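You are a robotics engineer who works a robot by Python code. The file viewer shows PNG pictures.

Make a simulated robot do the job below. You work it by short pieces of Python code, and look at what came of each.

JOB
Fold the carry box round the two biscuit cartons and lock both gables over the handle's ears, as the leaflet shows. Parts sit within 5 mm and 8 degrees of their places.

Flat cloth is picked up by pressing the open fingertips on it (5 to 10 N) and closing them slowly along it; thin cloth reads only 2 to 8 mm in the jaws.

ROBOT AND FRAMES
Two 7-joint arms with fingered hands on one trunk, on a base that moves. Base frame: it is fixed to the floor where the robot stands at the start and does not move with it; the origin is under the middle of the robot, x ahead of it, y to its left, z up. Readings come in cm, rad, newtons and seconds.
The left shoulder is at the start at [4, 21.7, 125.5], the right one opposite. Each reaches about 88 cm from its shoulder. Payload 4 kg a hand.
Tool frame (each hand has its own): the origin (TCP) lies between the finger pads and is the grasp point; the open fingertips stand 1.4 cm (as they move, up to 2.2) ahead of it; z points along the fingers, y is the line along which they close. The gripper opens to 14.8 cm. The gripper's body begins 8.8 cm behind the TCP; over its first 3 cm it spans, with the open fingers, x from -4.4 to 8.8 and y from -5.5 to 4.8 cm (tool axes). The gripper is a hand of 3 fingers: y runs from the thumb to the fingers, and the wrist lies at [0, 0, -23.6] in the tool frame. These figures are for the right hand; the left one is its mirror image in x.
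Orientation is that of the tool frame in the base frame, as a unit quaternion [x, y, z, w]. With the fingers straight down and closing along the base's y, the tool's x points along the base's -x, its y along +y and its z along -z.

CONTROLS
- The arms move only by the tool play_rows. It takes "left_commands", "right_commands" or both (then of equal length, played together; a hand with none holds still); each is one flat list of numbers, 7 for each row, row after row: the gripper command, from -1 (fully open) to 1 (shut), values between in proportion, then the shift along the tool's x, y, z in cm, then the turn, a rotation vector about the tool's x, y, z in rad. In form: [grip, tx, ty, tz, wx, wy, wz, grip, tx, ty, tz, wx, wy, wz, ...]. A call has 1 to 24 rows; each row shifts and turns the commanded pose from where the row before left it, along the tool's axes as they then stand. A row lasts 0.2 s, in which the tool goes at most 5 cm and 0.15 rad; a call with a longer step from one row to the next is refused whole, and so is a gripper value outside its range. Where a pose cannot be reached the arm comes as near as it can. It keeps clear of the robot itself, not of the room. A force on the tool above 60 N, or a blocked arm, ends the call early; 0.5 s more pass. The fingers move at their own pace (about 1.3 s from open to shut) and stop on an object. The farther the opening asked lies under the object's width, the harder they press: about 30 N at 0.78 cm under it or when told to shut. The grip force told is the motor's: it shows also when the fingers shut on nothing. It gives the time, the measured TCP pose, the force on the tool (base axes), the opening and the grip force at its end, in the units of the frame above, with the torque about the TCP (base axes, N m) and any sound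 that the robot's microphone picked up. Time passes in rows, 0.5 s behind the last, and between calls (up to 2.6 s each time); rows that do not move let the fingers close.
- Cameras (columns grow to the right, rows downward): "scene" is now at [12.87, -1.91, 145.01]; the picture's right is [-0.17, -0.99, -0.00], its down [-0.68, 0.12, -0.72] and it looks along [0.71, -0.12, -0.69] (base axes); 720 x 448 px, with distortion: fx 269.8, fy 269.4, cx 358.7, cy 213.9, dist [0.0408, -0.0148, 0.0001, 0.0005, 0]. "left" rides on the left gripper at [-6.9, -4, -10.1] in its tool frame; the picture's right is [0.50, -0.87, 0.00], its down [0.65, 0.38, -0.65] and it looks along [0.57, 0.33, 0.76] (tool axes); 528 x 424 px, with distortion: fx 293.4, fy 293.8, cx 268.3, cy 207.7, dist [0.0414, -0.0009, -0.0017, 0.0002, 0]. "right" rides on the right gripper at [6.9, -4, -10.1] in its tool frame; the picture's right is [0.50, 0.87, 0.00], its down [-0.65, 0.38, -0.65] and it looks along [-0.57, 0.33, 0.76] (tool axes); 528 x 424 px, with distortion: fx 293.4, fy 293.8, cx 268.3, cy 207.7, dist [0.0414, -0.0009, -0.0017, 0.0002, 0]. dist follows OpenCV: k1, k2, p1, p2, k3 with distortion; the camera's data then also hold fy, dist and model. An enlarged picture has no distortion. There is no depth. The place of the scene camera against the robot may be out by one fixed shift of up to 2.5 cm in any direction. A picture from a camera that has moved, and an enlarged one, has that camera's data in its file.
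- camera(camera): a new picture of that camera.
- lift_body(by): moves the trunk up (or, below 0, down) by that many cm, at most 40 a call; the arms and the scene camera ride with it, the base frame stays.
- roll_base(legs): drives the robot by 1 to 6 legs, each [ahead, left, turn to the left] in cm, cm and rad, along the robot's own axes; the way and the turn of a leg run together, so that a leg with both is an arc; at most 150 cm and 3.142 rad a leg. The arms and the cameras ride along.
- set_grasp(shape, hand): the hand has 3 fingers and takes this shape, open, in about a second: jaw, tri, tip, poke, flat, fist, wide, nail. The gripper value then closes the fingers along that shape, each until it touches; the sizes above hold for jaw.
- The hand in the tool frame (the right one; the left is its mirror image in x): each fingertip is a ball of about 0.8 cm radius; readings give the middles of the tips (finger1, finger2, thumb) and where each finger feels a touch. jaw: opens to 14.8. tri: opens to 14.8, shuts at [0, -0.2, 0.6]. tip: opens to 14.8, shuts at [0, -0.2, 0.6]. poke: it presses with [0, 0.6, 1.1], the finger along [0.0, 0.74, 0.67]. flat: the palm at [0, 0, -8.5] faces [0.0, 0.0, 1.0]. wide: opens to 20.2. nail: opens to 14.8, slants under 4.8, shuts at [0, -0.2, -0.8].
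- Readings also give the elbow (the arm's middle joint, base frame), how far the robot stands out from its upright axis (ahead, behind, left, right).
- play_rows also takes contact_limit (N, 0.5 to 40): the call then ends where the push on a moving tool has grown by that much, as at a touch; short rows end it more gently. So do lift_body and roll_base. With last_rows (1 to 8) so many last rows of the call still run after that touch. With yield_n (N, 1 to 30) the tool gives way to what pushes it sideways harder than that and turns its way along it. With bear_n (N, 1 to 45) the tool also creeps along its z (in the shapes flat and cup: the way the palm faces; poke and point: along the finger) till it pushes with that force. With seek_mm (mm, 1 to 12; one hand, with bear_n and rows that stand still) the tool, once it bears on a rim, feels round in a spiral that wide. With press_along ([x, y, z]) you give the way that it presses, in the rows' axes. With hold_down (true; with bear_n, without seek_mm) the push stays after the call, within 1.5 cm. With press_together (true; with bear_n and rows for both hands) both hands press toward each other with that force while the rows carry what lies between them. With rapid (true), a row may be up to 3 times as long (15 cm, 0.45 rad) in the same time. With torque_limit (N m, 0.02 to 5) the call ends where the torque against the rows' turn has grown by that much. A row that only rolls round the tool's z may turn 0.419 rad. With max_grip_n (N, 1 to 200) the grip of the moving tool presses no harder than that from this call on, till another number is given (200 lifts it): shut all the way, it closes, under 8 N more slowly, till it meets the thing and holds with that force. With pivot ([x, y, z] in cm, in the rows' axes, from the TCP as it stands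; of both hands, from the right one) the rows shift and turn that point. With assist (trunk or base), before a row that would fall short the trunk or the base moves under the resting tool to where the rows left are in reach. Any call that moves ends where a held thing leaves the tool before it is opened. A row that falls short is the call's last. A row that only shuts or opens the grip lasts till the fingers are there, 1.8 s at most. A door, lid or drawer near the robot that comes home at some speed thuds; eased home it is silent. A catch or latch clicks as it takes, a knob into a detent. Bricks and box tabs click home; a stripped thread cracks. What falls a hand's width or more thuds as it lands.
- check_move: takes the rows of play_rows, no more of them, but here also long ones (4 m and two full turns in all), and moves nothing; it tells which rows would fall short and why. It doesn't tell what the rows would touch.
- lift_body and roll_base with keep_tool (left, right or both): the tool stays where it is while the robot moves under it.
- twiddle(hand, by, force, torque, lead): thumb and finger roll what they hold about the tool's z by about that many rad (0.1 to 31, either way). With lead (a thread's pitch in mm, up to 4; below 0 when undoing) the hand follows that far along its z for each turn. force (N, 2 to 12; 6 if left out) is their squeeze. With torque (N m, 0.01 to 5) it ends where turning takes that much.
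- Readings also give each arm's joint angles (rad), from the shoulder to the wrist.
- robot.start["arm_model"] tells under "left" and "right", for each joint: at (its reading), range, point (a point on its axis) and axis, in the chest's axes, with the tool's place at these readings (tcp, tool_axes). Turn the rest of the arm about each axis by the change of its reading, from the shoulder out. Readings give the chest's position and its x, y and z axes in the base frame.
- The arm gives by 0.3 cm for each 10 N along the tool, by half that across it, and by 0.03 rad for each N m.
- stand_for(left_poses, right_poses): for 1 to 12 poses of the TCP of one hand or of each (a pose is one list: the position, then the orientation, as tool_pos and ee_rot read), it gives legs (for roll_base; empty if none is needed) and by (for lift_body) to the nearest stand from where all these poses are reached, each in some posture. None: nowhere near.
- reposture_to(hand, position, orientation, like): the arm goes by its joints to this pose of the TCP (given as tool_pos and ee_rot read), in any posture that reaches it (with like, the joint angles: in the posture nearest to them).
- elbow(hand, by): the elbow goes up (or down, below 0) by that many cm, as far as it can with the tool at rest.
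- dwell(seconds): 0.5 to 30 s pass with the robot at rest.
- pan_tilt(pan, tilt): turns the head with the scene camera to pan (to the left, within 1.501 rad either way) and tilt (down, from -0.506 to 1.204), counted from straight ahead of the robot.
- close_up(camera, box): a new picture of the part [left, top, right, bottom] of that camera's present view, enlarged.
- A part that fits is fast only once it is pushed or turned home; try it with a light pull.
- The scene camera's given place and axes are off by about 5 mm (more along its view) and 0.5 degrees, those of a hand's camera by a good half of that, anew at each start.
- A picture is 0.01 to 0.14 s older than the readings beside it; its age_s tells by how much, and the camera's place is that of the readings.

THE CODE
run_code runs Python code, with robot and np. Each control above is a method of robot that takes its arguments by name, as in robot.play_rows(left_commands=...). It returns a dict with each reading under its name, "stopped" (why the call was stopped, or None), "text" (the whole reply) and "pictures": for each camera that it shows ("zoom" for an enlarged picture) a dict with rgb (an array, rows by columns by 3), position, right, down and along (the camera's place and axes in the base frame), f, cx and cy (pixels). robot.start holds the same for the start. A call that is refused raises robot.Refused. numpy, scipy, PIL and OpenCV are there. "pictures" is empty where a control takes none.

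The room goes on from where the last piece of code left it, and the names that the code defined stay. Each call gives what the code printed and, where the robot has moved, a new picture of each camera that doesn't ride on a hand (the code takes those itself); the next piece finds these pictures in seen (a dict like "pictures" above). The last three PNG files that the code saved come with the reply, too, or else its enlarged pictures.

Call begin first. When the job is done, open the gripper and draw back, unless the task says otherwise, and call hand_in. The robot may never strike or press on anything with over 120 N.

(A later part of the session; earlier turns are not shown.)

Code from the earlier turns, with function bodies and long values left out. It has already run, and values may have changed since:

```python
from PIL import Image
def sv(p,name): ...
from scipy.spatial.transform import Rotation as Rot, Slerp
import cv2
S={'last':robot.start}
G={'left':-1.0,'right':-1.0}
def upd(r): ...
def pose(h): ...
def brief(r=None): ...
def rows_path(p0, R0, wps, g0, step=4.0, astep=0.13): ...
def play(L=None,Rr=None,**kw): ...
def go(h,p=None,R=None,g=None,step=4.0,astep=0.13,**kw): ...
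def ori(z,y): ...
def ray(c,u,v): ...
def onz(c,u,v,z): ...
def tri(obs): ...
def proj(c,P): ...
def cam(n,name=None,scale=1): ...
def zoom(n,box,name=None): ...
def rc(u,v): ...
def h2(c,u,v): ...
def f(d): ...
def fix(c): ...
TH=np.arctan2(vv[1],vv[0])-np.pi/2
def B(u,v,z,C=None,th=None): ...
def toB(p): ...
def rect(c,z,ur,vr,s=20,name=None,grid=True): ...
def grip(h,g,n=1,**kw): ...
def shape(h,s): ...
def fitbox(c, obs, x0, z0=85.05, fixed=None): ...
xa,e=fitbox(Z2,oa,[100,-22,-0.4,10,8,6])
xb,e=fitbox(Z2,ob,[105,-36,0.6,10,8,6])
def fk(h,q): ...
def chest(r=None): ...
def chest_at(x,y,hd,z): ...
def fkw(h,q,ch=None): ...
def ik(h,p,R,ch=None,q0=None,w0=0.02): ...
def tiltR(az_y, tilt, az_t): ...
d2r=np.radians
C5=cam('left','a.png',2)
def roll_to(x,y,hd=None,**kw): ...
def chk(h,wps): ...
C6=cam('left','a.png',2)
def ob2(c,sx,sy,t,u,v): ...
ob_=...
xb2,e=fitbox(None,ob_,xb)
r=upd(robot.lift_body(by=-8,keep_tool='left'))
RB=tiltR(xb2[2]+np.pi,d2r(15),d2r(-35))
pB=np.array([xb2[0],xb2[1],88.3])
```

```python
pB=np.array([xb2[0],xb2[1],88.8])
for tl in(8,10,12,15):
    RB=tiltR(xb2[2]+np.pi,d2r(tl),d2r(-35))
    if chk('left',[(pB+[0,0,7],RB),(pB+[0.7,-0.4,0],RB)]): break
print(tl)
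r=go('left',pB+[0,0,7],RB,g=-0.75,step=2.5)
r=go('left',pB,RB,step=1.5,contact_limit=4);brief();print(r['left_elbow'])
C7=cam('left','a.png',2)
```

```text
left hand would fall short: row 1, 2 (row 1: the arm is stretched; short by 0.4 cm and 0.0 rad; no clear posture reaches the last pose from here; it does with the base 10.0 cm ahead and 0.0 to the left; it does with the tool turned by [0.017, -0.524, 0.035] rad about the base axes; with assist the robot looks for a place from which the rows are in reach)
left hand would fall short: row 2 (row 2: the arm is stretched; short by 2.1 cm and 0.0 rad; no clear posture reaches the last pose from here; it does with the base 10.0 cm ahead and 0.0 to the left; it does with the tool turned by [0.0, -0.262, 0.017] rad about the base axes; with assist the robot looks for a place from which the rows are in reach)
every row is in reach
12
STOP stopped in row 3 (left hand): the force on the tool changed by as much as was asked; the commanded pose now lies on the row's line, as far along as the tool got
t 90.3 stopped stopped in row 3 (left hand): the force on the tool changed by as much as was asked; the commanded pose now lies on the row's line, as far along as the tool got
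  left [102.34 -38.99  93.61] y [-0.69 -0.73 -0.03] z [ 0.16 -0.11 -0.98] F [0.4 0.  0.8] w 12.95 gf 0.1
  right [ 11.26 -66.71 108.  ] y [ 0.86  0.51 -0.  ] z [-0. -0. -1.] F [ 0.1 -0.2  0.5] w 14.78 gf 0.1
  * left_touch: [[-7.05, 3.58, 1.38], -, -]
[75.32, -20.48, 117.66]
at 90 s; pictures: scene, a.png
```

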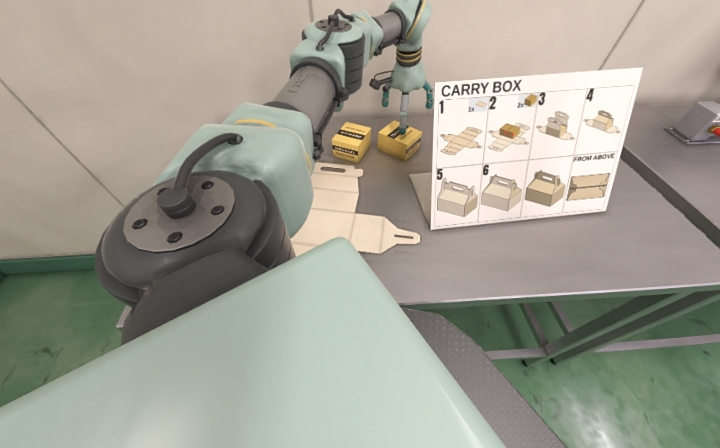

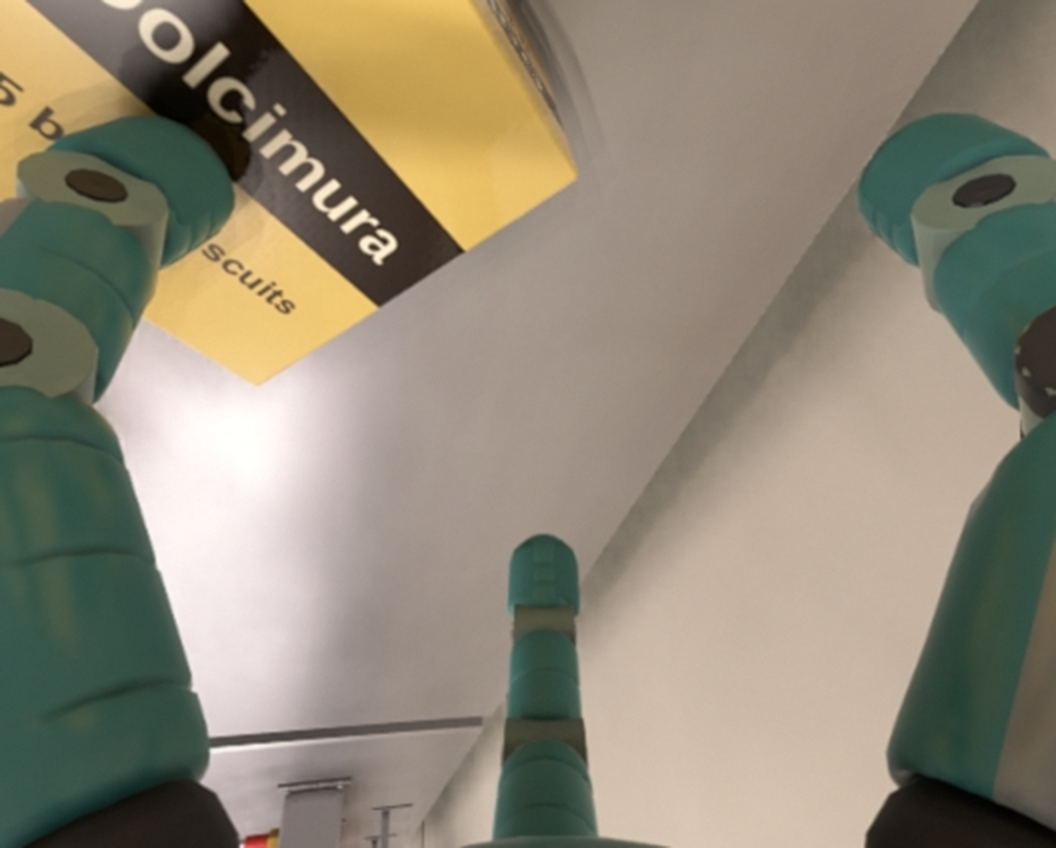

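```python
print(r['text'])
p0,R0=pose('left')
print(proj(C7,[[xb2[0]+sx*4.87*np.cos(xb2[2])-sy*4*np.sin(xb2[2]),xb2[1]+sx*4.87*np.sin(xb2[2])+sy*4*np.cos(xb2[2]),90.75] for sx,sy in((1,-1),(-1,-1))])*2)
print(onz(*h2(C7,578,177),90.75),onz(*h2(C7,258,385),90.75))
r=go('left',p0+[-1,1,4],step=1.5)
r=go('left',[96,-30,102],step=3);brief()
C8=cam('left','a.png',2)
zoom('scene',[320,90,440,170],'b.png');
```

```text
time_s: 90.3
left_tool_pos: [102.34, -38.99, 93.61]
left_ee_rot: [0.924, -0.37, 0.096, 0.02]
left_wrist_force: [0.4, 0.0, 0.8]
left_moment: [0.02, 0.05, -0.01]
left_grip_width: 12.95
left_grip_force: 0.1
left_shape: jaw
left_fingertips: [[-6.36, 3.57, 0.6], [6.26, 3.62, 0.62], [-0.02, -7.23, 0.52]]
left_touch: [[-7.05, 3.58, 1.38], -, -]
left_joint angles: [1.581, 0.911, -1.641, 0.592, -2.014, 1.599, 1.049]
left_elbow: [75.32, -20.48, 117.66]
right_tool_pos: [11.26, -66.71, 108.0]
right_ee_rot: [0.493, 0.87, -0.001, -0.001]
right_wrist_force: [0.1, -0.2, 0.5]
right_moment: [0.0, -0.02, -0.03]
right_grip_width: 14.78
right_grip_force: 0.1
right_shape: jaw
right_fingertips: [[7.14, 4.12, 0.59], [-7.08, 4.1, 0.62], [-0.05, -8.2, 0.53]]
right_joint angles: [1.972, 1.121, -1.541, 2.206, -1.988, 2.224, 1.911]
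right_elbow: [-16.03, -66.03, 125.09]
left joints allow a turn about the tool's z of: [4.014, -1.92]
trunk travel left (down, up): [-34.7, 15.8]
robot x, y, heading: [18.48, -20.6, -1.032]
stands out: [67.2, 27.6, 70.4, 59.7]
chest position: [18.86, -20.89, 117.55]
chest axes: [[0.5148, -0.8573, -0.0043], [0.8573, 0.5148, -0.0008], [0.0029, -0.0033, 1.0]]
head pan, tilt: [1.002, 0.852]
stopped in row 3 (left hand): the force on the tool changed by as much as was asked; the commanded pose now lies on the row's line, as far along as the tool got
[[751.58 317.3 ]
 [455.79 454.17]]
[102.59 -35.72  90.75] [ 96.2  -43.1   90.75]
t 93.6 stopped None
  left [ 95.93 -29.79 102.  ] y [-0.69 -0.73 -0.04] z [ 0.17 -0.11 -0.98] F [-0.1  0.5 -0.4] w 12.96 gf 0.1
  right [ 11.23 -66.66 108.03] y [ 0.86  0.51 -0.  ] z [-0. -0. -1.] F [-0.2 -0.1  1.1] w 14.78 gf 0.1
at 94 s; pictures: scene, a.png, b.png
```

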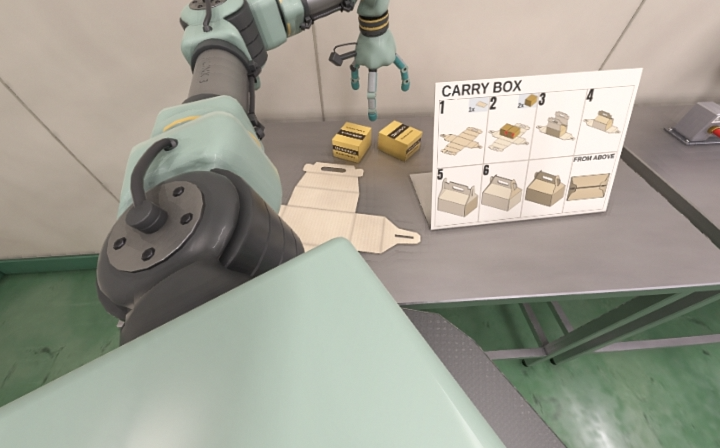

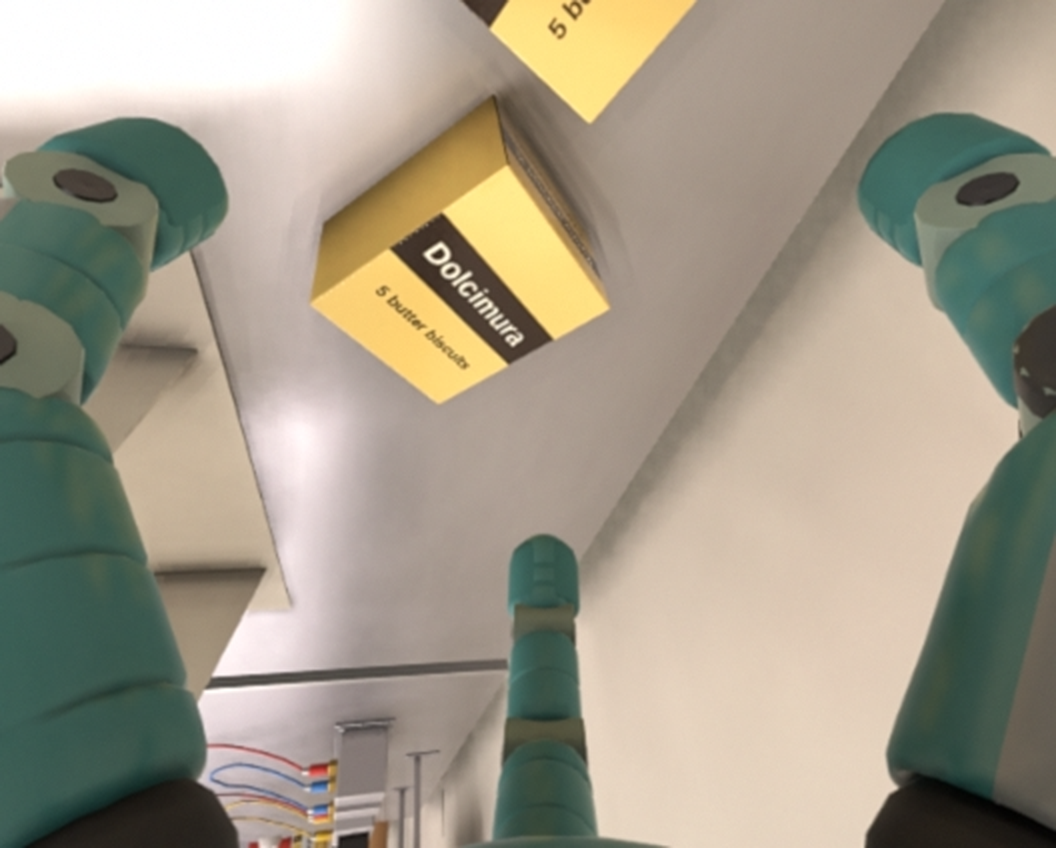

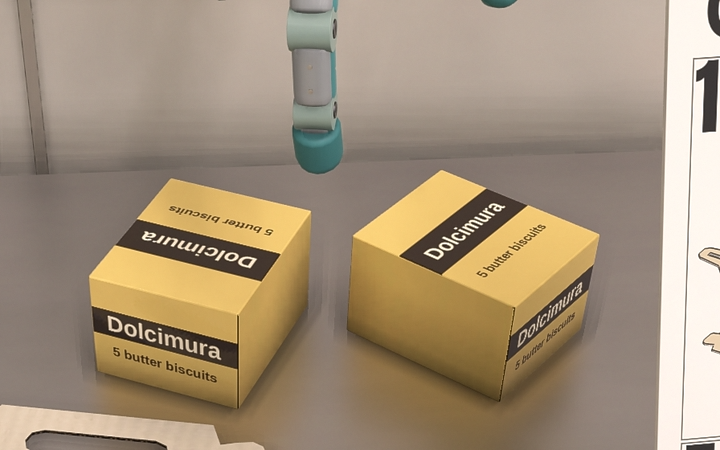

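```python
DIM=np.array([9.75,8.0,5.7])
ob_=[ob2(C8,1,1,0,494,96),ob2(C8,-1,1,0,324,223),ob2(C8,1,1,1,507,165),ob2(C8,-1,1,1,311,302),ob2(C8,1,-1,1,610,308),ob2(C8,-1,-1,1,439,404)]
xb3,e=fitbox(None,ob_,xb);print(xb3,np.degrees(xb3[2]),e)
def corners(x,z0=85.05):
    return np.array([[x[0]+sx*DIM[0]/2*np.cos(x[2])-sy*DIM[1]/2*np.sin(x[2]),x[1]+sx*DIM[0]/2*np.sin(x[2])+sy*DIM[1]/2*np.cos(x[2]),z0+t*DIM[2]] for t in(0,1) for sx,sy in((1,1),(1,-1),(-1,-1),(-1,1))])
def overlay(c,segs,name,sc=2,col=(255,0,0)):
    im=cv2.resize(c['rgb'],None,fx=sc,fy=sc,interpolation=cv2.INTER_CUBIC)
    for a,b in segs:
        Pp=np.linspace(a,b,8)
        if ((Pp-c['position'])@c['along']).min()<1: continue
        px=(proj(c,Pp)+.5)*sc-.5
        if np.abs(px).max()>5000: continue
        cv2.polylines(im,[np.round(px*8).astype(np.int32)],False,col,1,cv2.LINE_AA,3)
    Image.fromarray(im).save(name)
def boxsegs(x,z0=85.05):
    c=corners(x,z0);return [(c[i],c[(i+1)%4]) for i in range(4)]+[(c[4+i],c[4+(i+1)%4]) for i in range(4)]+[(c[i],c[i+4]) for i in range(4)]
pB=np.array([xb3[0],xb3[1],88.6])
RB=tiltR(xb3[2]+np.pi,d2r(6),d2r(-45))
chk('left',[(pB+[0,0,7],RB),(pB,RB)])
r=go('left',pB+[0,0,6],RB,g=-0.75,step=2);brief();print(r['left_elbow'])
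C9=cam('left');overlay(C9,boxsegs(xb3),'a.png')
```

```text
[ 96.62 -36.87   0.86   9.72   8.1    5.7 ] 49.159523308656034 0.4632632354535815
every row is in reach
t 95.4 stopped None
  left [ 96.56 -37.17  94.54] y [-0.65 -0.76  0.01] z [ 0.07 -0.08 -0.99] F [0.2 0.4 0.3] w 12.96 gf 0.1
  right [ 11.18 -66.59 107.99] y [ 0.86  0.51 -0.  ] z [-0. -0. -1.] F [ 0.  -0.4 -0.8] w 14.78 gf 0.1
[75.96, -14.2, 118.73]
at 95 s; pictures: scene, a.png
```

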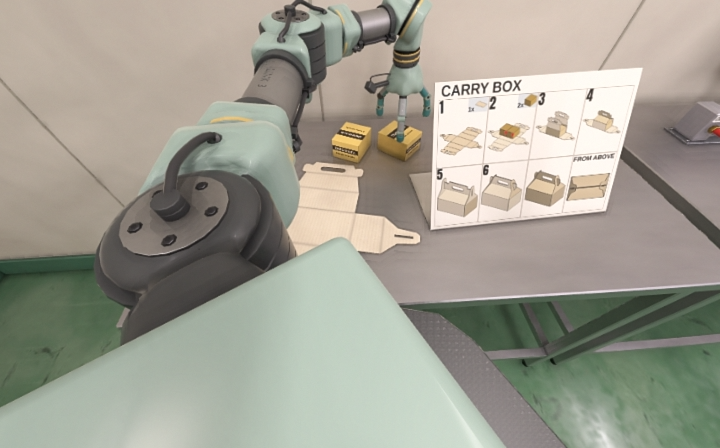

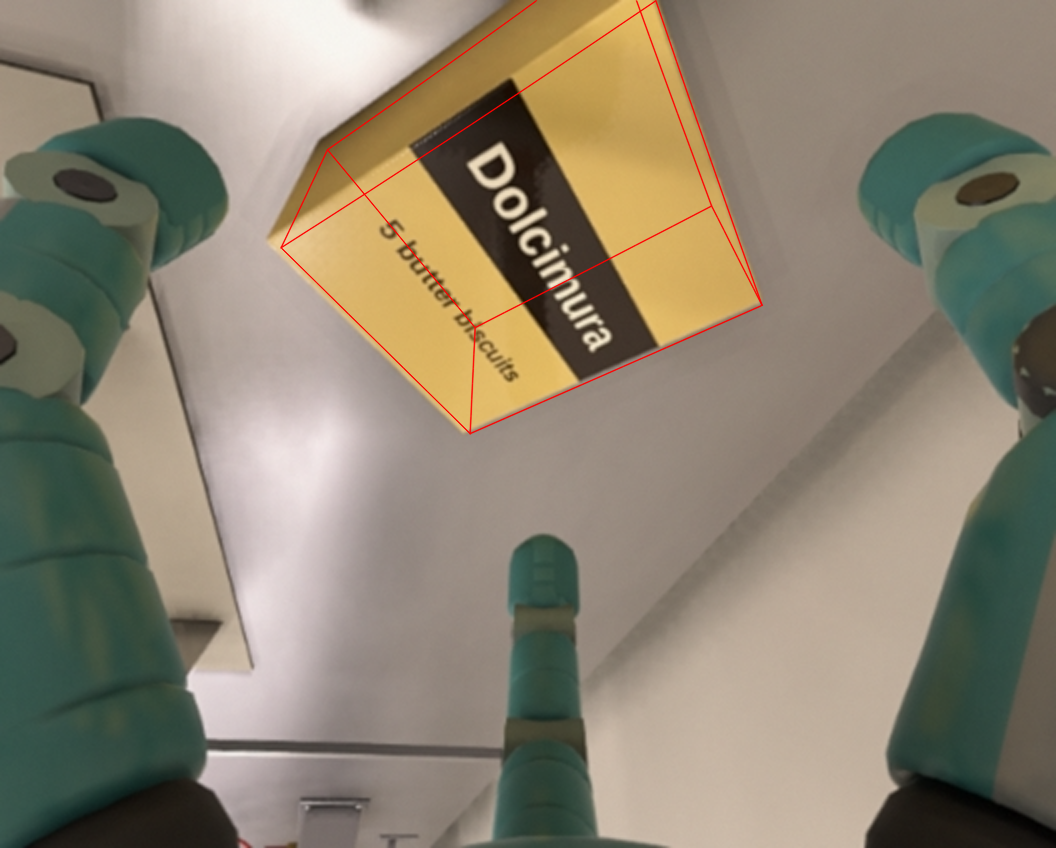

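```python
r=go('left',pB+[0,0.1,0],RB,step=1.5,contact_limit=4);brief()
if not r['stopped']:
    r=grip('left',1,3,max_grip_n=10);brief();print(r['left_fingertips'])
    CG=cam('left');overlay(CG,boxsegs(xb3),'a.png');PG=pose('left')
```

```text
t 98.3 stopped None
  left [ 96.73 -36.63  88.57] y [-0.66 -0.76  0.01] z [ 0.07 -0.08 -0.99] F [ 0.4 -0.1  0. ] w 12.96 gf 0.2
  right [ 11.19 -66.61 107.98] y [ 0.86  0.51 -0.  ] z [-0. -0. -1.] F [ 0.3 -0.4  0.2] w 14.78 gf 0.0
t 101.4 stopped None
  left [ 96.78 -36.58  88.56] y [-0.66 -0.76  0.01] z [ 0.07 -0.08 -0.99] F [-0.2  1.2  0. ] w 8.22 gf 9.8
  right [ 11.2  -66.61 107.98] y [ 0.86  0.51 -0.  ] z [-0. -0. -1.] F [-0.3 -0.3  0.6] w 14.78 gf 0.1
  * left_touch: [[-3.92, 2.57, 0.53], [3.97, 2.55, 0.58], [-0.05, -4.08, 0.63]]
[[-4.65, 2.53, 0.58], [4.53, 2.57, 0.54], [-0.05, -4.57, 0.61]]
at 101 s; pictures: scene, a.png
```

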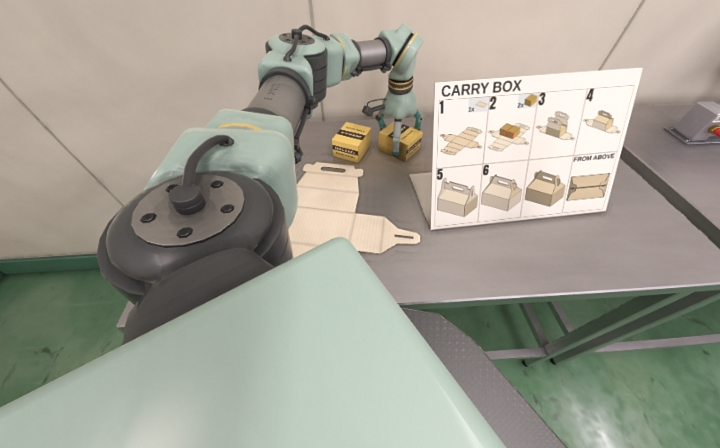

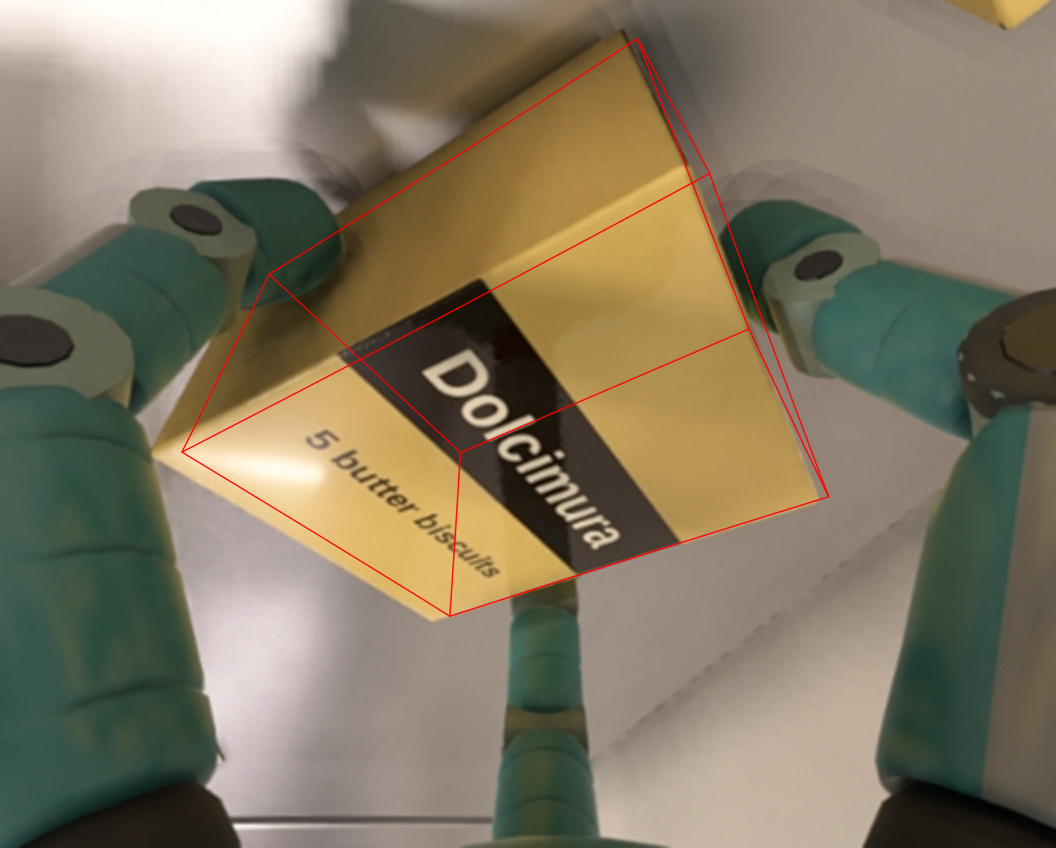

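```python
ob_=[ob2(CG,1,1,0,624,32),ob2(CG,1,1,1,688,164),ob2(CG,-1,1,1,150,453),ob2(CG,1,-1,1,821,498),ob2(CG,-1,-1,1,433,622)]
xg,e=fitbox(None,ob_,xb3);print(xg,np.degrees(xg[2]),e)
xg,e=fitbox(None,ob_,xb3[:3],fixed=DIM);print(xg,np.degrees(xg[2]),e)
def carton_T(x,z0=85.05): return np.array([x[0],x[1],z0]),Rot.from_euler('z',x[2])
pc,Rc=carton_T(xg);HP=PG[1].inv().apply(pc-PG[0]);HR=PG[1].inv()*Rc;print(HP, HP+HR.apply([0,0,2.9]))
def hand_for(pc,yaw):
    R=Rot.from_euler('z',yaw)*HR.inv();return np.array(pc)-R.apply(HP),R
r=go('left',PG[0]+[0,0,3],step=1);r=go('left',PG[0]+[-1,1,11],step=2.5);brief()
pT,RT=hand_for(B(0,-4.15,90),TH)
chk('left',[(pT+[6,0,6],RT),(pT,RT),(pT-[0,0,5],RT)])
r=go('left',pT+[6,0,6],RT,step=3,astep=0.1);r=go('left',pT,RT,step=2);brief();print(r['left_joint angles'])
C10=cam('left','a.png',2)
```

```text
[ 96.33 -37.12   0.86  10.17   8.3    5.64] 49.21237765455448 0.742062663057709
[ 96.27 -36.87   0.85] 48.81449852386112 4.045193988574681
[-0.55  0.52  3.48] [-0.25  0.55  0.59]
t 103.8 stopped None
  left [ 95.97 -35.47  99.5 ] y [-0.65 -0.76  0.01] z [ 0.07 -0.08 -0.99] F [ 0.9  0.2 -1.4] w 8.16 gf 10.5
  right [ 11.19 -66.6  107.98] y [ 0.86  0.51 -0.  ] z [-0. -0. -1.] F [-0.2 -0.3  0.6] w 14.78 gf 0.0
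  * left_touch: [[-4.07, 2.61, 0.62], [4.03, 2.5, 0.5], [-0.01, -3.95, 0.69]]
every row is in reach
t 109.1 stopped None
  left [ 67.6  -17.95  93.61] y [-0.98  0.18  0.01] z [-0.03 -0.1  -0.99] F [ 0.8  0.5 -1.1] w 8.11 gf 10.1
  right [ 11.26 -66.72 108.04] y [ 0.86  0.51 -0.  ] z [-0. -0. -1.] F [-0.1 -0.7 -0.5] w 14.78 gf 0.1
  * left_touch: [[-4.0, 2.62, 0.56], [4.01, 2.6, 0.55], [0.04, -3.84, 0.63]]
[1.918, 1.888, -1.836, 2.44, -2.201, 1.943, 0.78]
at 109 s; pictures: scene, a.png
```

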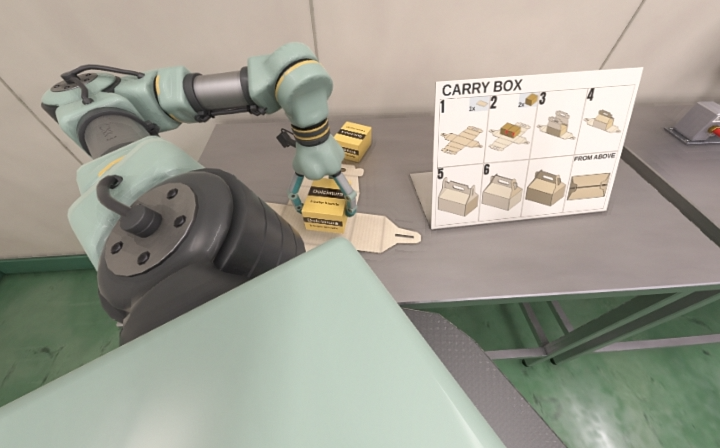

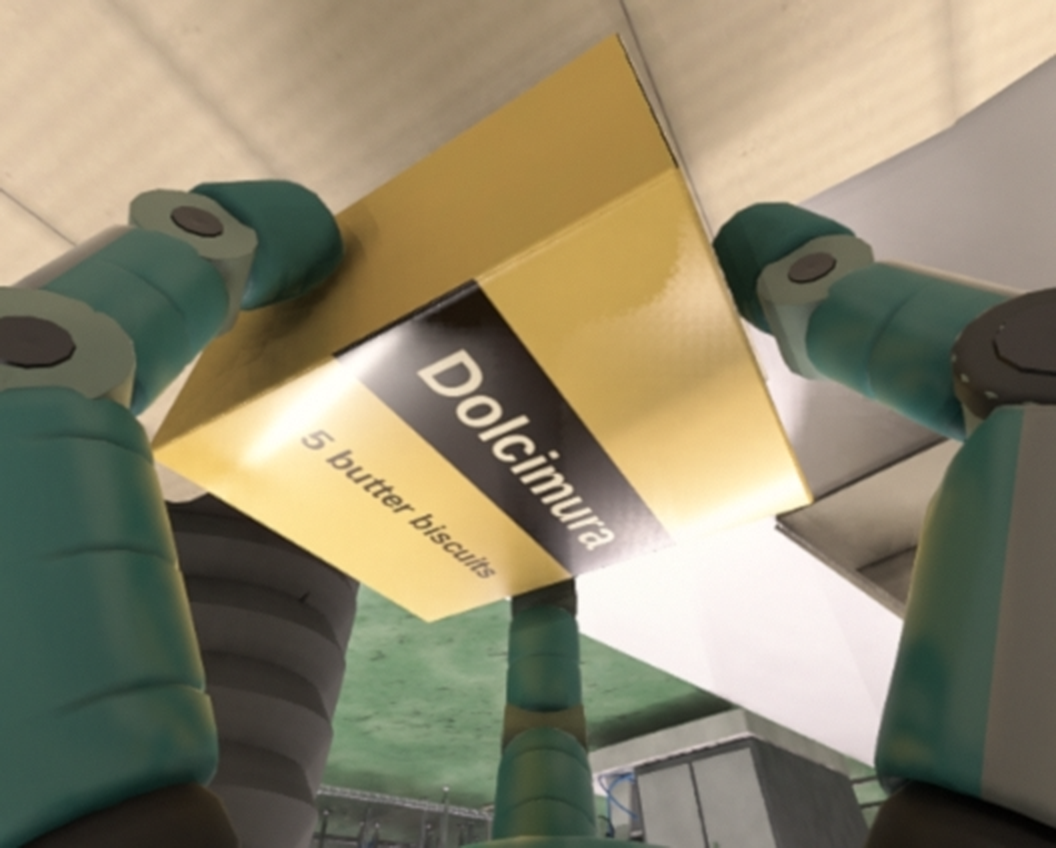

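```python
HP=HP+np.array([0.1,0.35,0])
pT,RT=hand_for(B(0,-4.15,85.9),TH)
r=go('left',pT,RT,step=1.5,contact_limit=4);brief()
C11=cam('left','a.png',2)
def blanksegs(z=85.2):
    L=[]
    for u in(-18.15,-12.2,-5.25,5.25,12.2,18.15): L.append((B(u,-8.5,z),B(u,8.5,z)))
    for v in(-15.6,-8.55,8.55,15.6): L.append((B(-5.25,v,z),B(5.25,v,z)))
    for s_ in(-1,1): L.append((B(-12.2,s_*8.5,z),B(12.2,s_*8.5,z)))
    return L
overlay(C11,blanksegs(),'b.png')
zoom('scene',[270,170,430,270],'c.png');
```

```text
t 111.3 stopped None
  left [ 67.98 -18.16  89.39] y [-0.98  0.18  0.01] z [-0.03 -0.1  -0.99] F [ 0.8 -0.9 -1.3] w 8.1 gf 9.9
  right [ 11.26 -66.73 108.04] y [ 0.86  0.51 -0.  ] z [-0. -0. -1.] F [ 0.2 -0.4  0.4] w 14.78 gf 0.1
  * left_touch: [[-4.05, 2.68, 0.6], [4.07, 2.63, 0.5], [-0.04, -3.88, 0.56]]
at 111 s; pictures: scene, a.png, b.png, c.png
```

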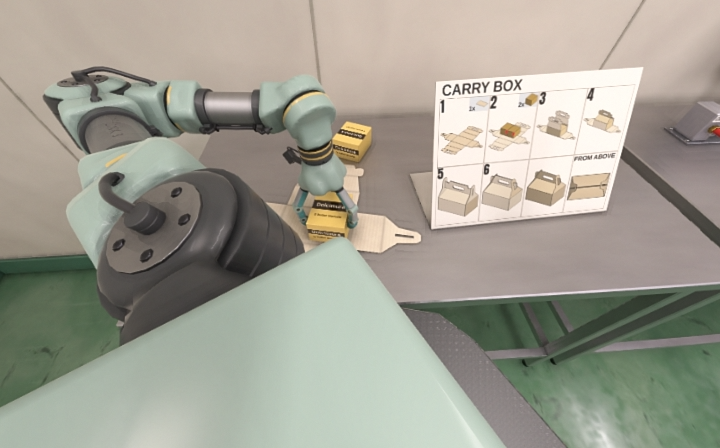

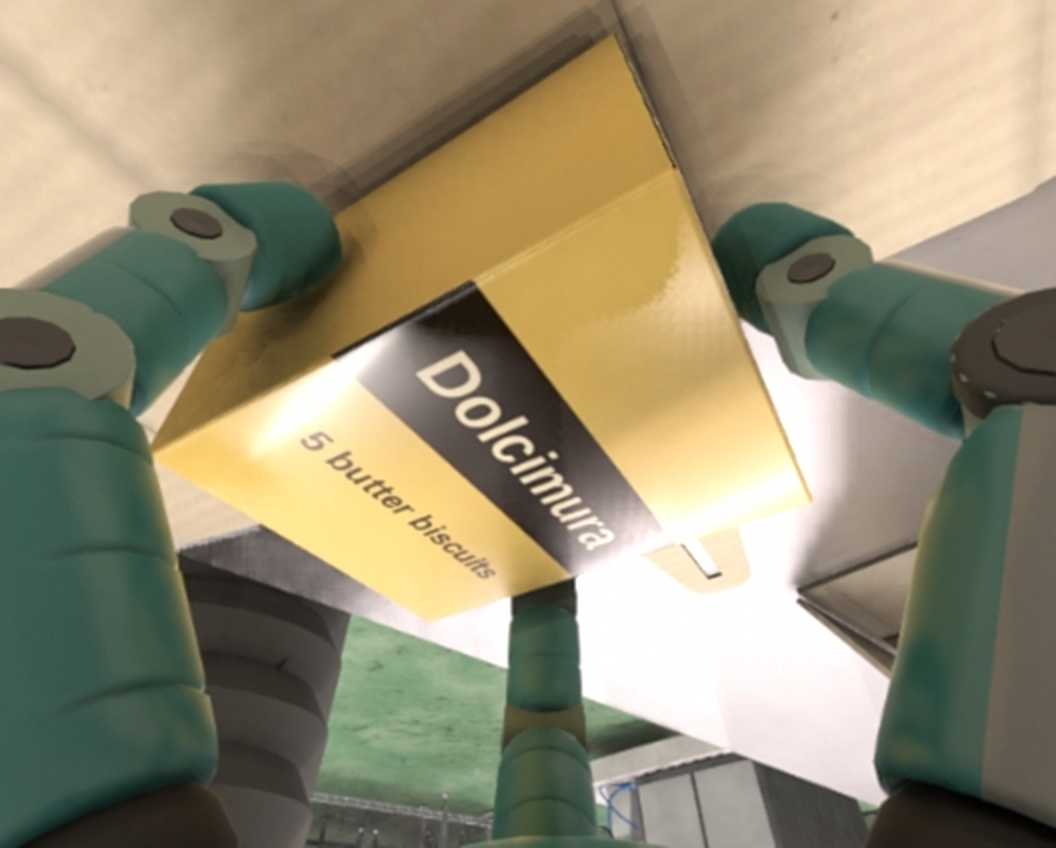

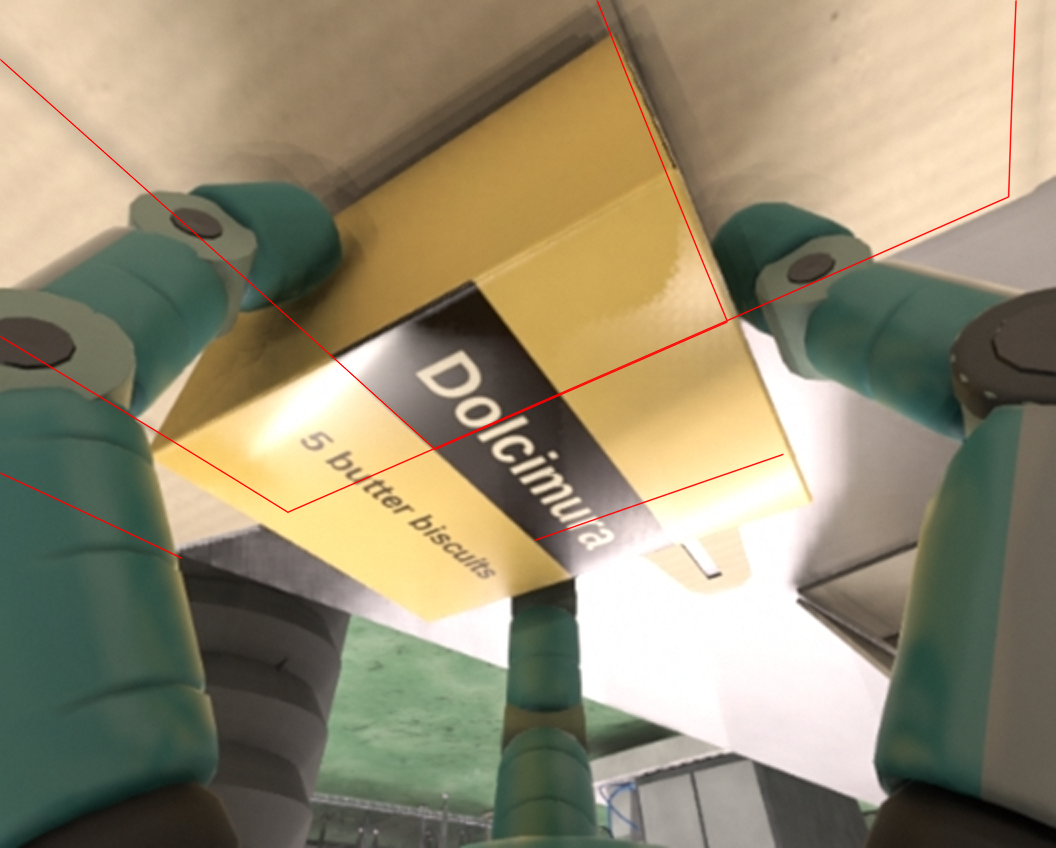

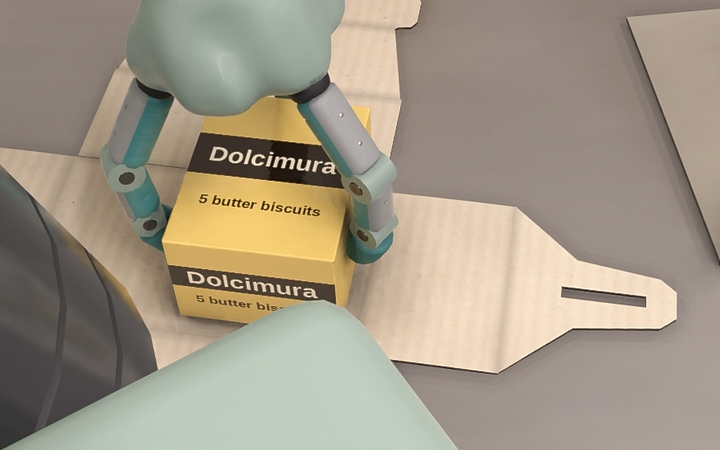

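```python
p0,R0=pose('left')
r=go('left',p0+B(0,0.08,0)-B(0,0,0)-[0,0,1.5],RT,step=0.2,contact_limit=2.5);brief()
zc=pose('left')[0][2];print('carton bottom z est',zc+RT.apply(HP)[2])
r=grip('left',-0.35,1);r=grip('left',-0.6,2);brief()
r=go('left',pose('left')[0]+[0,0,9],step=2)
C12=cam('left','a.png',2)
zoom('scene',[270,170,430,270],'c.png');
```

```text
STOP stopped in row 6 (left hand): the force on the tool changed by as much as was asked; the commanded pose now lies on the row's line, as far along as the tool got
t 113.0 stopped stopped in row 6 (left hand): the force on the tool changed by as much as was asked; the commanded pose now lies on the row's line, as far along as the tool got
  left [ 67.93 -18.12  88.81] y [-0.98  0.18  0.01] z [-0.02 -0.1  -0.99] F [0.2 0.5 0.1] w 8.07 gf 9.6
  right [ 11.26 -66.73 108.03] y [ 0.86  0.51 -0.  ] z [-0. -0. -1.] F [ 0.7 -0.1 -0.1] w 14.78 gf 0.0
  * left_touch: [[-4.05, 2.69, 0.54], [3.98, 2.64, 0.42], [-0.03, -3.93, 0.61]]
carton bottom z est 85.31404078989188
t 115.3 stopped None
  left [ 67.92 -18.11  88.82] y [-0.98  0.18  0.01] z [-0.03 -0.1  -0.99] F [ 0.4  0.9 -0.5] w 11.82 gf 0.1
  right [ 11.25 -66.73 108.04] y [ 0.86  0.51 -0.  ] z [-0. -0. -1.] F [0.5 0.4 0.2] w 14.78 gf 0.0
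at 117 s; pictures: scene, a.png, c.png
```

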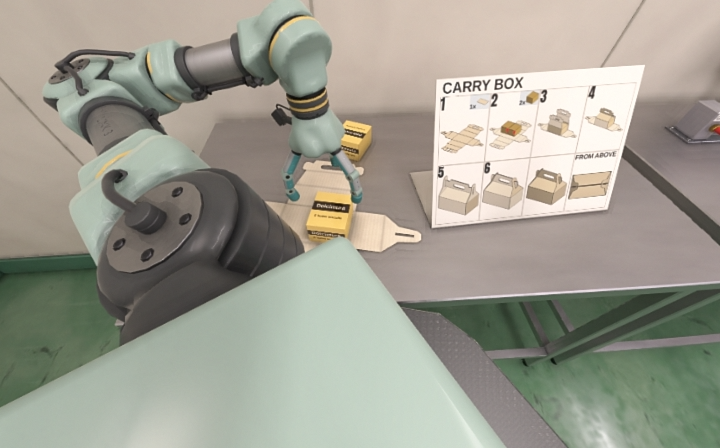

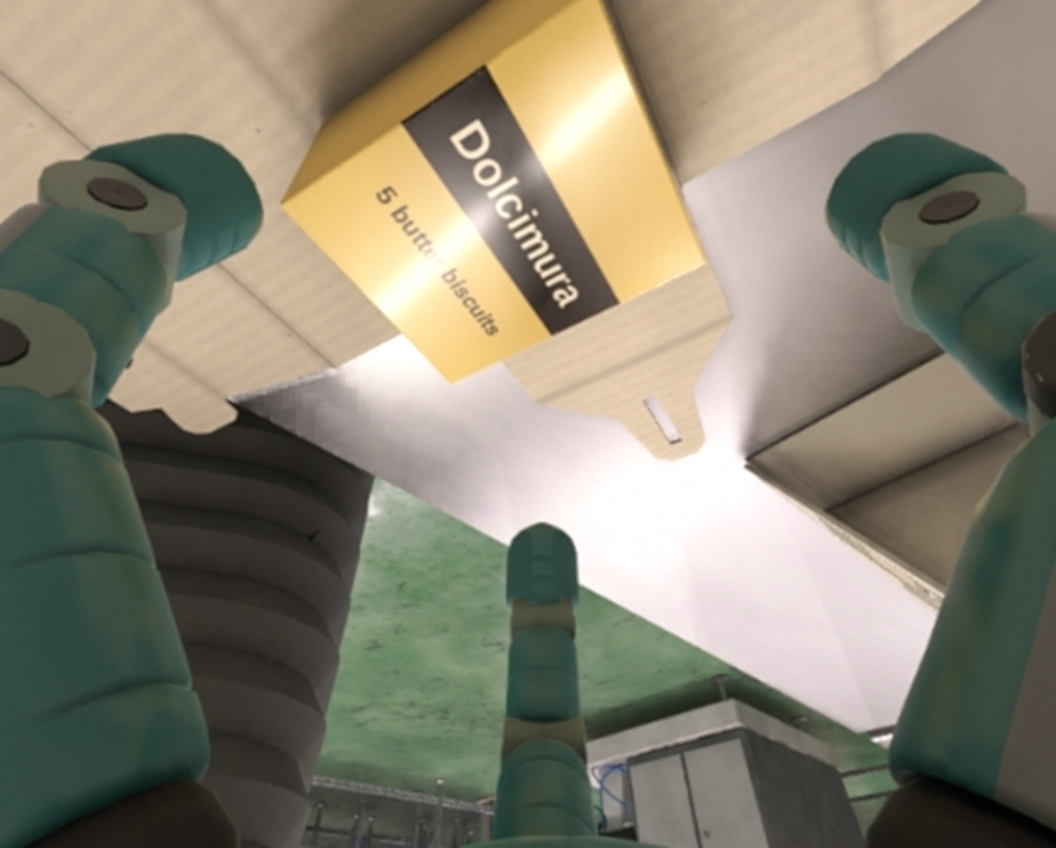

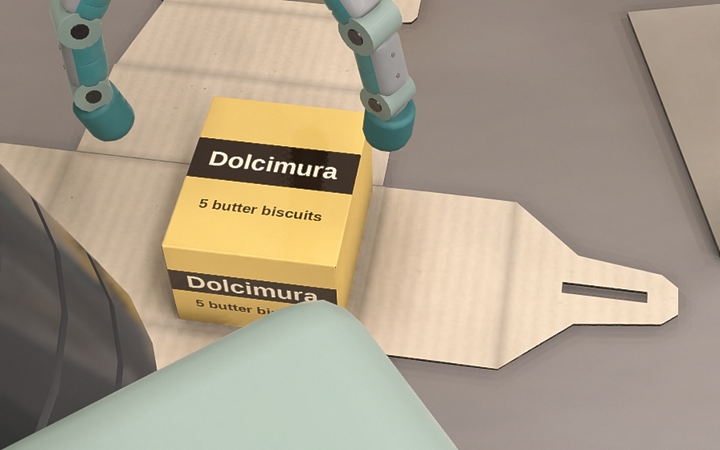

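```python
RA=tiltR(d2r(245.8),0,0)
chk('left',[([80,-12,102],RA),([92,-16,102],RA),([97,-22,96],RA),([97,-22,88],RA)])
r=go('left',[78,-14,103],g=-1);r=go('left',[90,-13,102],RA);brief();print(r['left_joint angles'])
C13=cam('left');overlay(C13,boxsegs(xa),'a.png')
```

```text
every row is in reach
t 121.0 stopped None
  left [ 89.97 -13.04 101.94] y [-0.41 -0.91 -0.01] z [ 0.    0.01 -1.  ] F [-0.3  0.3  0.2] w 14.81 gf 0.1
  right [ 11.3  -66.64 108.05] y [ 0.86  0.51 -0.  ] z [-0. -0. -1.] F [-0.2 -0.3 -0.8] w 14.78 gf 0.1
[1.634, 1.646, -1.337, 1.515, -2.496, 2.382, 1.148]
at 121 s; pictures: scene, a.png
```

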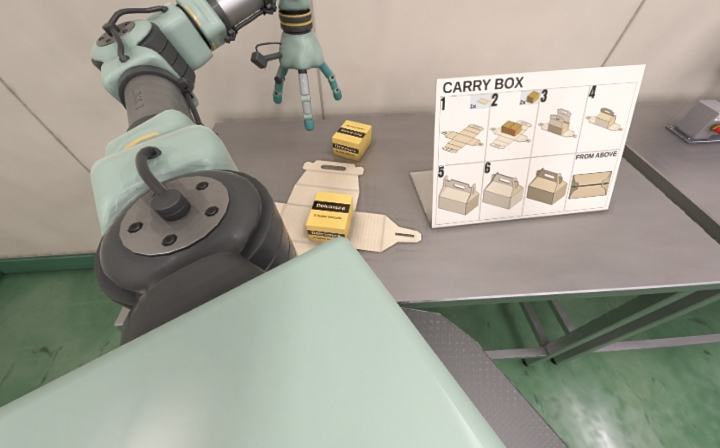

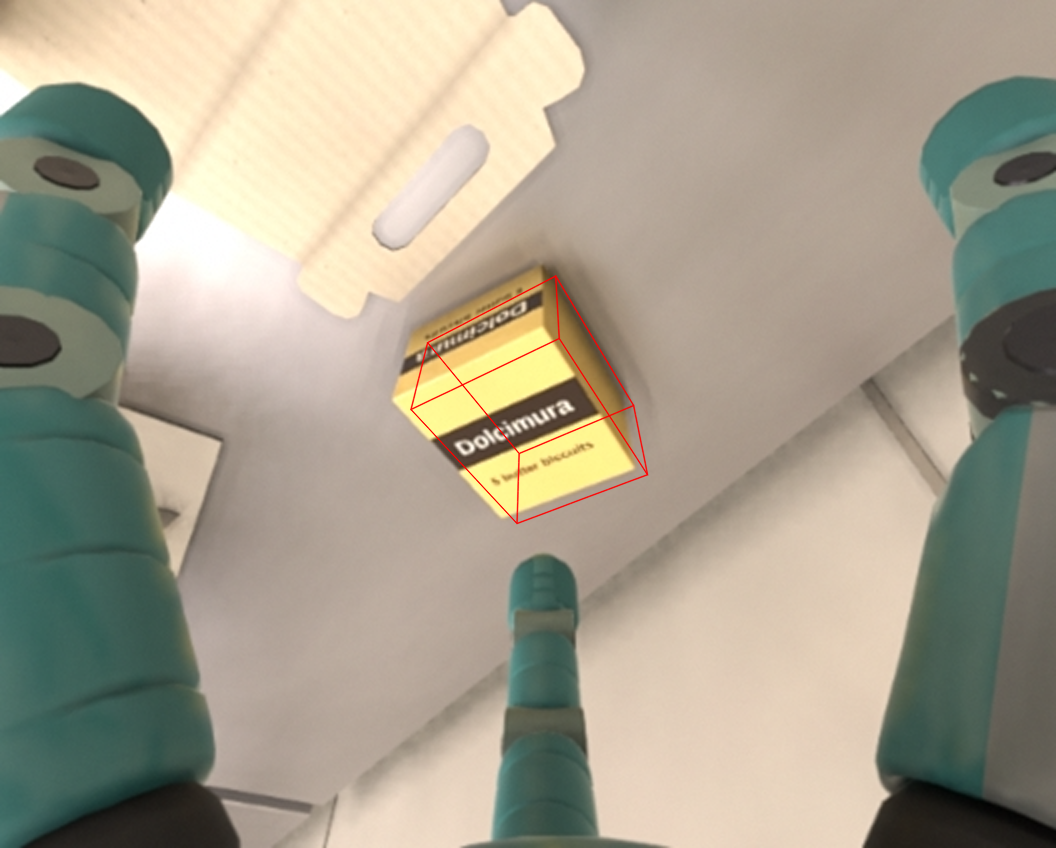

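```python
ob_=[ob2(C13,-1,1,0,541,266),ob2(C13,-1,-1,0,412,333),ob2(C13,-1,1,1,545,327),ob2(C13,-1,-1,1,392,398),ob2(C13,1,1,1,635,469),ob2(C13,1,-1,1,501,518)]
xa2,e=fitbox(None,ob_,xa);print(xa2,np.degrees(xa2[2]),e)
RA=tiltR(xa2[2]-np.pi/2,0,0)
pA=np.array([xa2[0],xa2[1],88.7])-RA.apply([0,1.5,0])
r=go('left',pA+[0,0,6],RA,g=-1,step=2.5);brief()
C14=cam('left');overlay(C14,boxsegs(xa2),'a.png')
```

```text
[ 96.15 -23.06  -0.44   9.9    8.09   5.64] -25.14499401536524 0.83777718746461
t 122.8 stopped None
  left [ 96.77 -21.88  94.6 ] y [-0.42 -0.91  0.  ] z [-0.01 -0.   -1.  ] F [-0.3 -0.4  0.3] w 14.81 gf 0.1
  right [ 11.28 -66.62 108.06] y [ 0.86  0.51 -0.  ] z [-0. -0. -1.] F [-0.2  0.   0.6] w 14.78 gf 0.1
at 123 s; pictures: scene, a.png
```

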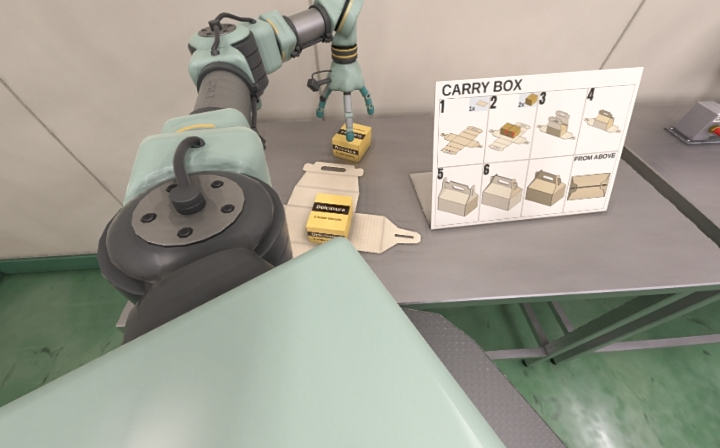

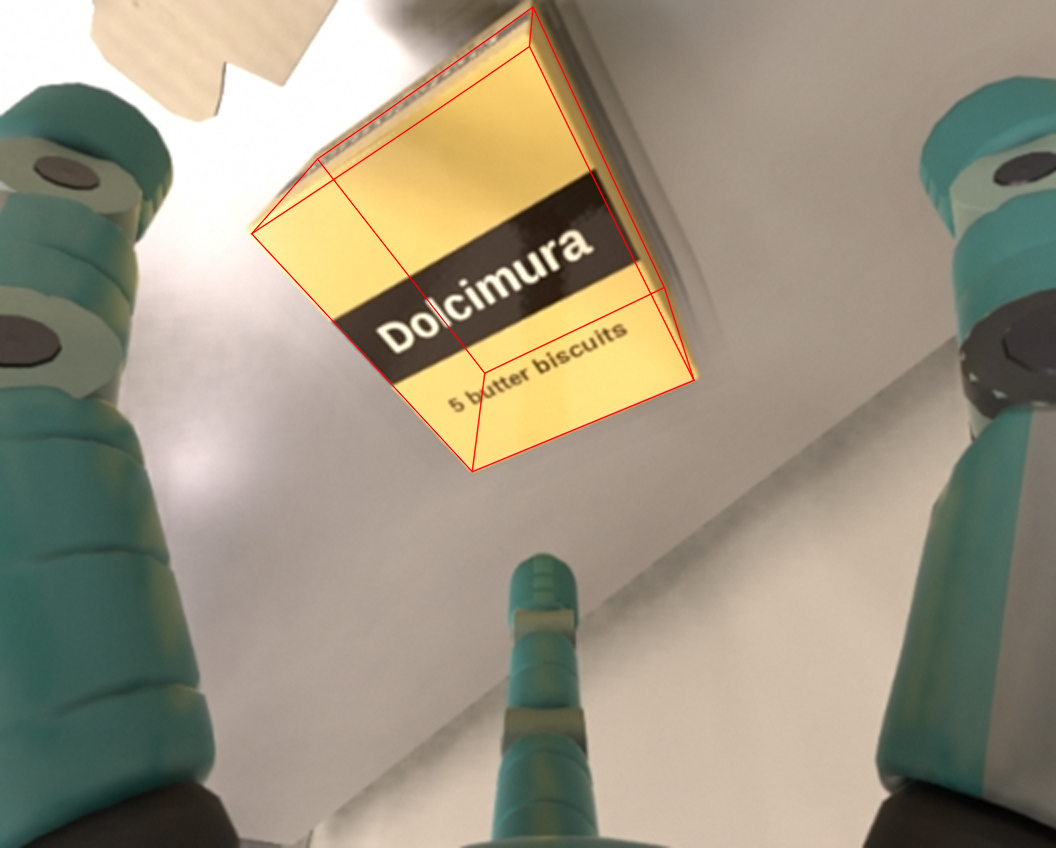

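```python
r=go('left',pA+[0,0.1,0],RA,step=1.5,contact_limit=4);brief()
if not r['stopped']:
    r=grip('left',1,3,max_grip_n=8);brief();print(r['left_fingertips'])
    CG=cam('left');overlay(CG,boxsegs(xa2),'a.png');PG=pose('left')
```

```text
t 126.2 stopped None
  left [ 96.87 -21.6   88.91] y [-0.43 -0.9   0.  ] z [ 0. -0. -1.] F [-0.6  0.1 -0.2] w 14.81 gf 0.2
  right [ 11.3  -66.65 108.05] y [ 0.86  0.51 -0.  ] z [-0. -0. -1.] F [-0.4  0.6  0.2] w 14.78 gf 0.1
t 131.8 stopped None
  left [ 96.84 -21.62  88.93] y [-0.43 -0.9   0.  ] z [ 0. -0. -1.] F [-0.1 -1.4  1.3] w 10.15 gf 7.8
  right [ 11.29 -66.65 108.05] y [ 0.86  0.51 -0.  ] z [-0. -0. -1.] F [-0.5  0.2 -0.1] w 14.78 gf 0.0
  * left_touch: [[-4.71, 2.54, 0.64], [4.97, 2.66, 0.59], -]
[[-5.25, 2.59, 0.58], [5.44, 2.71, 0.59], [0.05, -5.15, 0.55]]
at 132 s; pictures: scene, a.png
```

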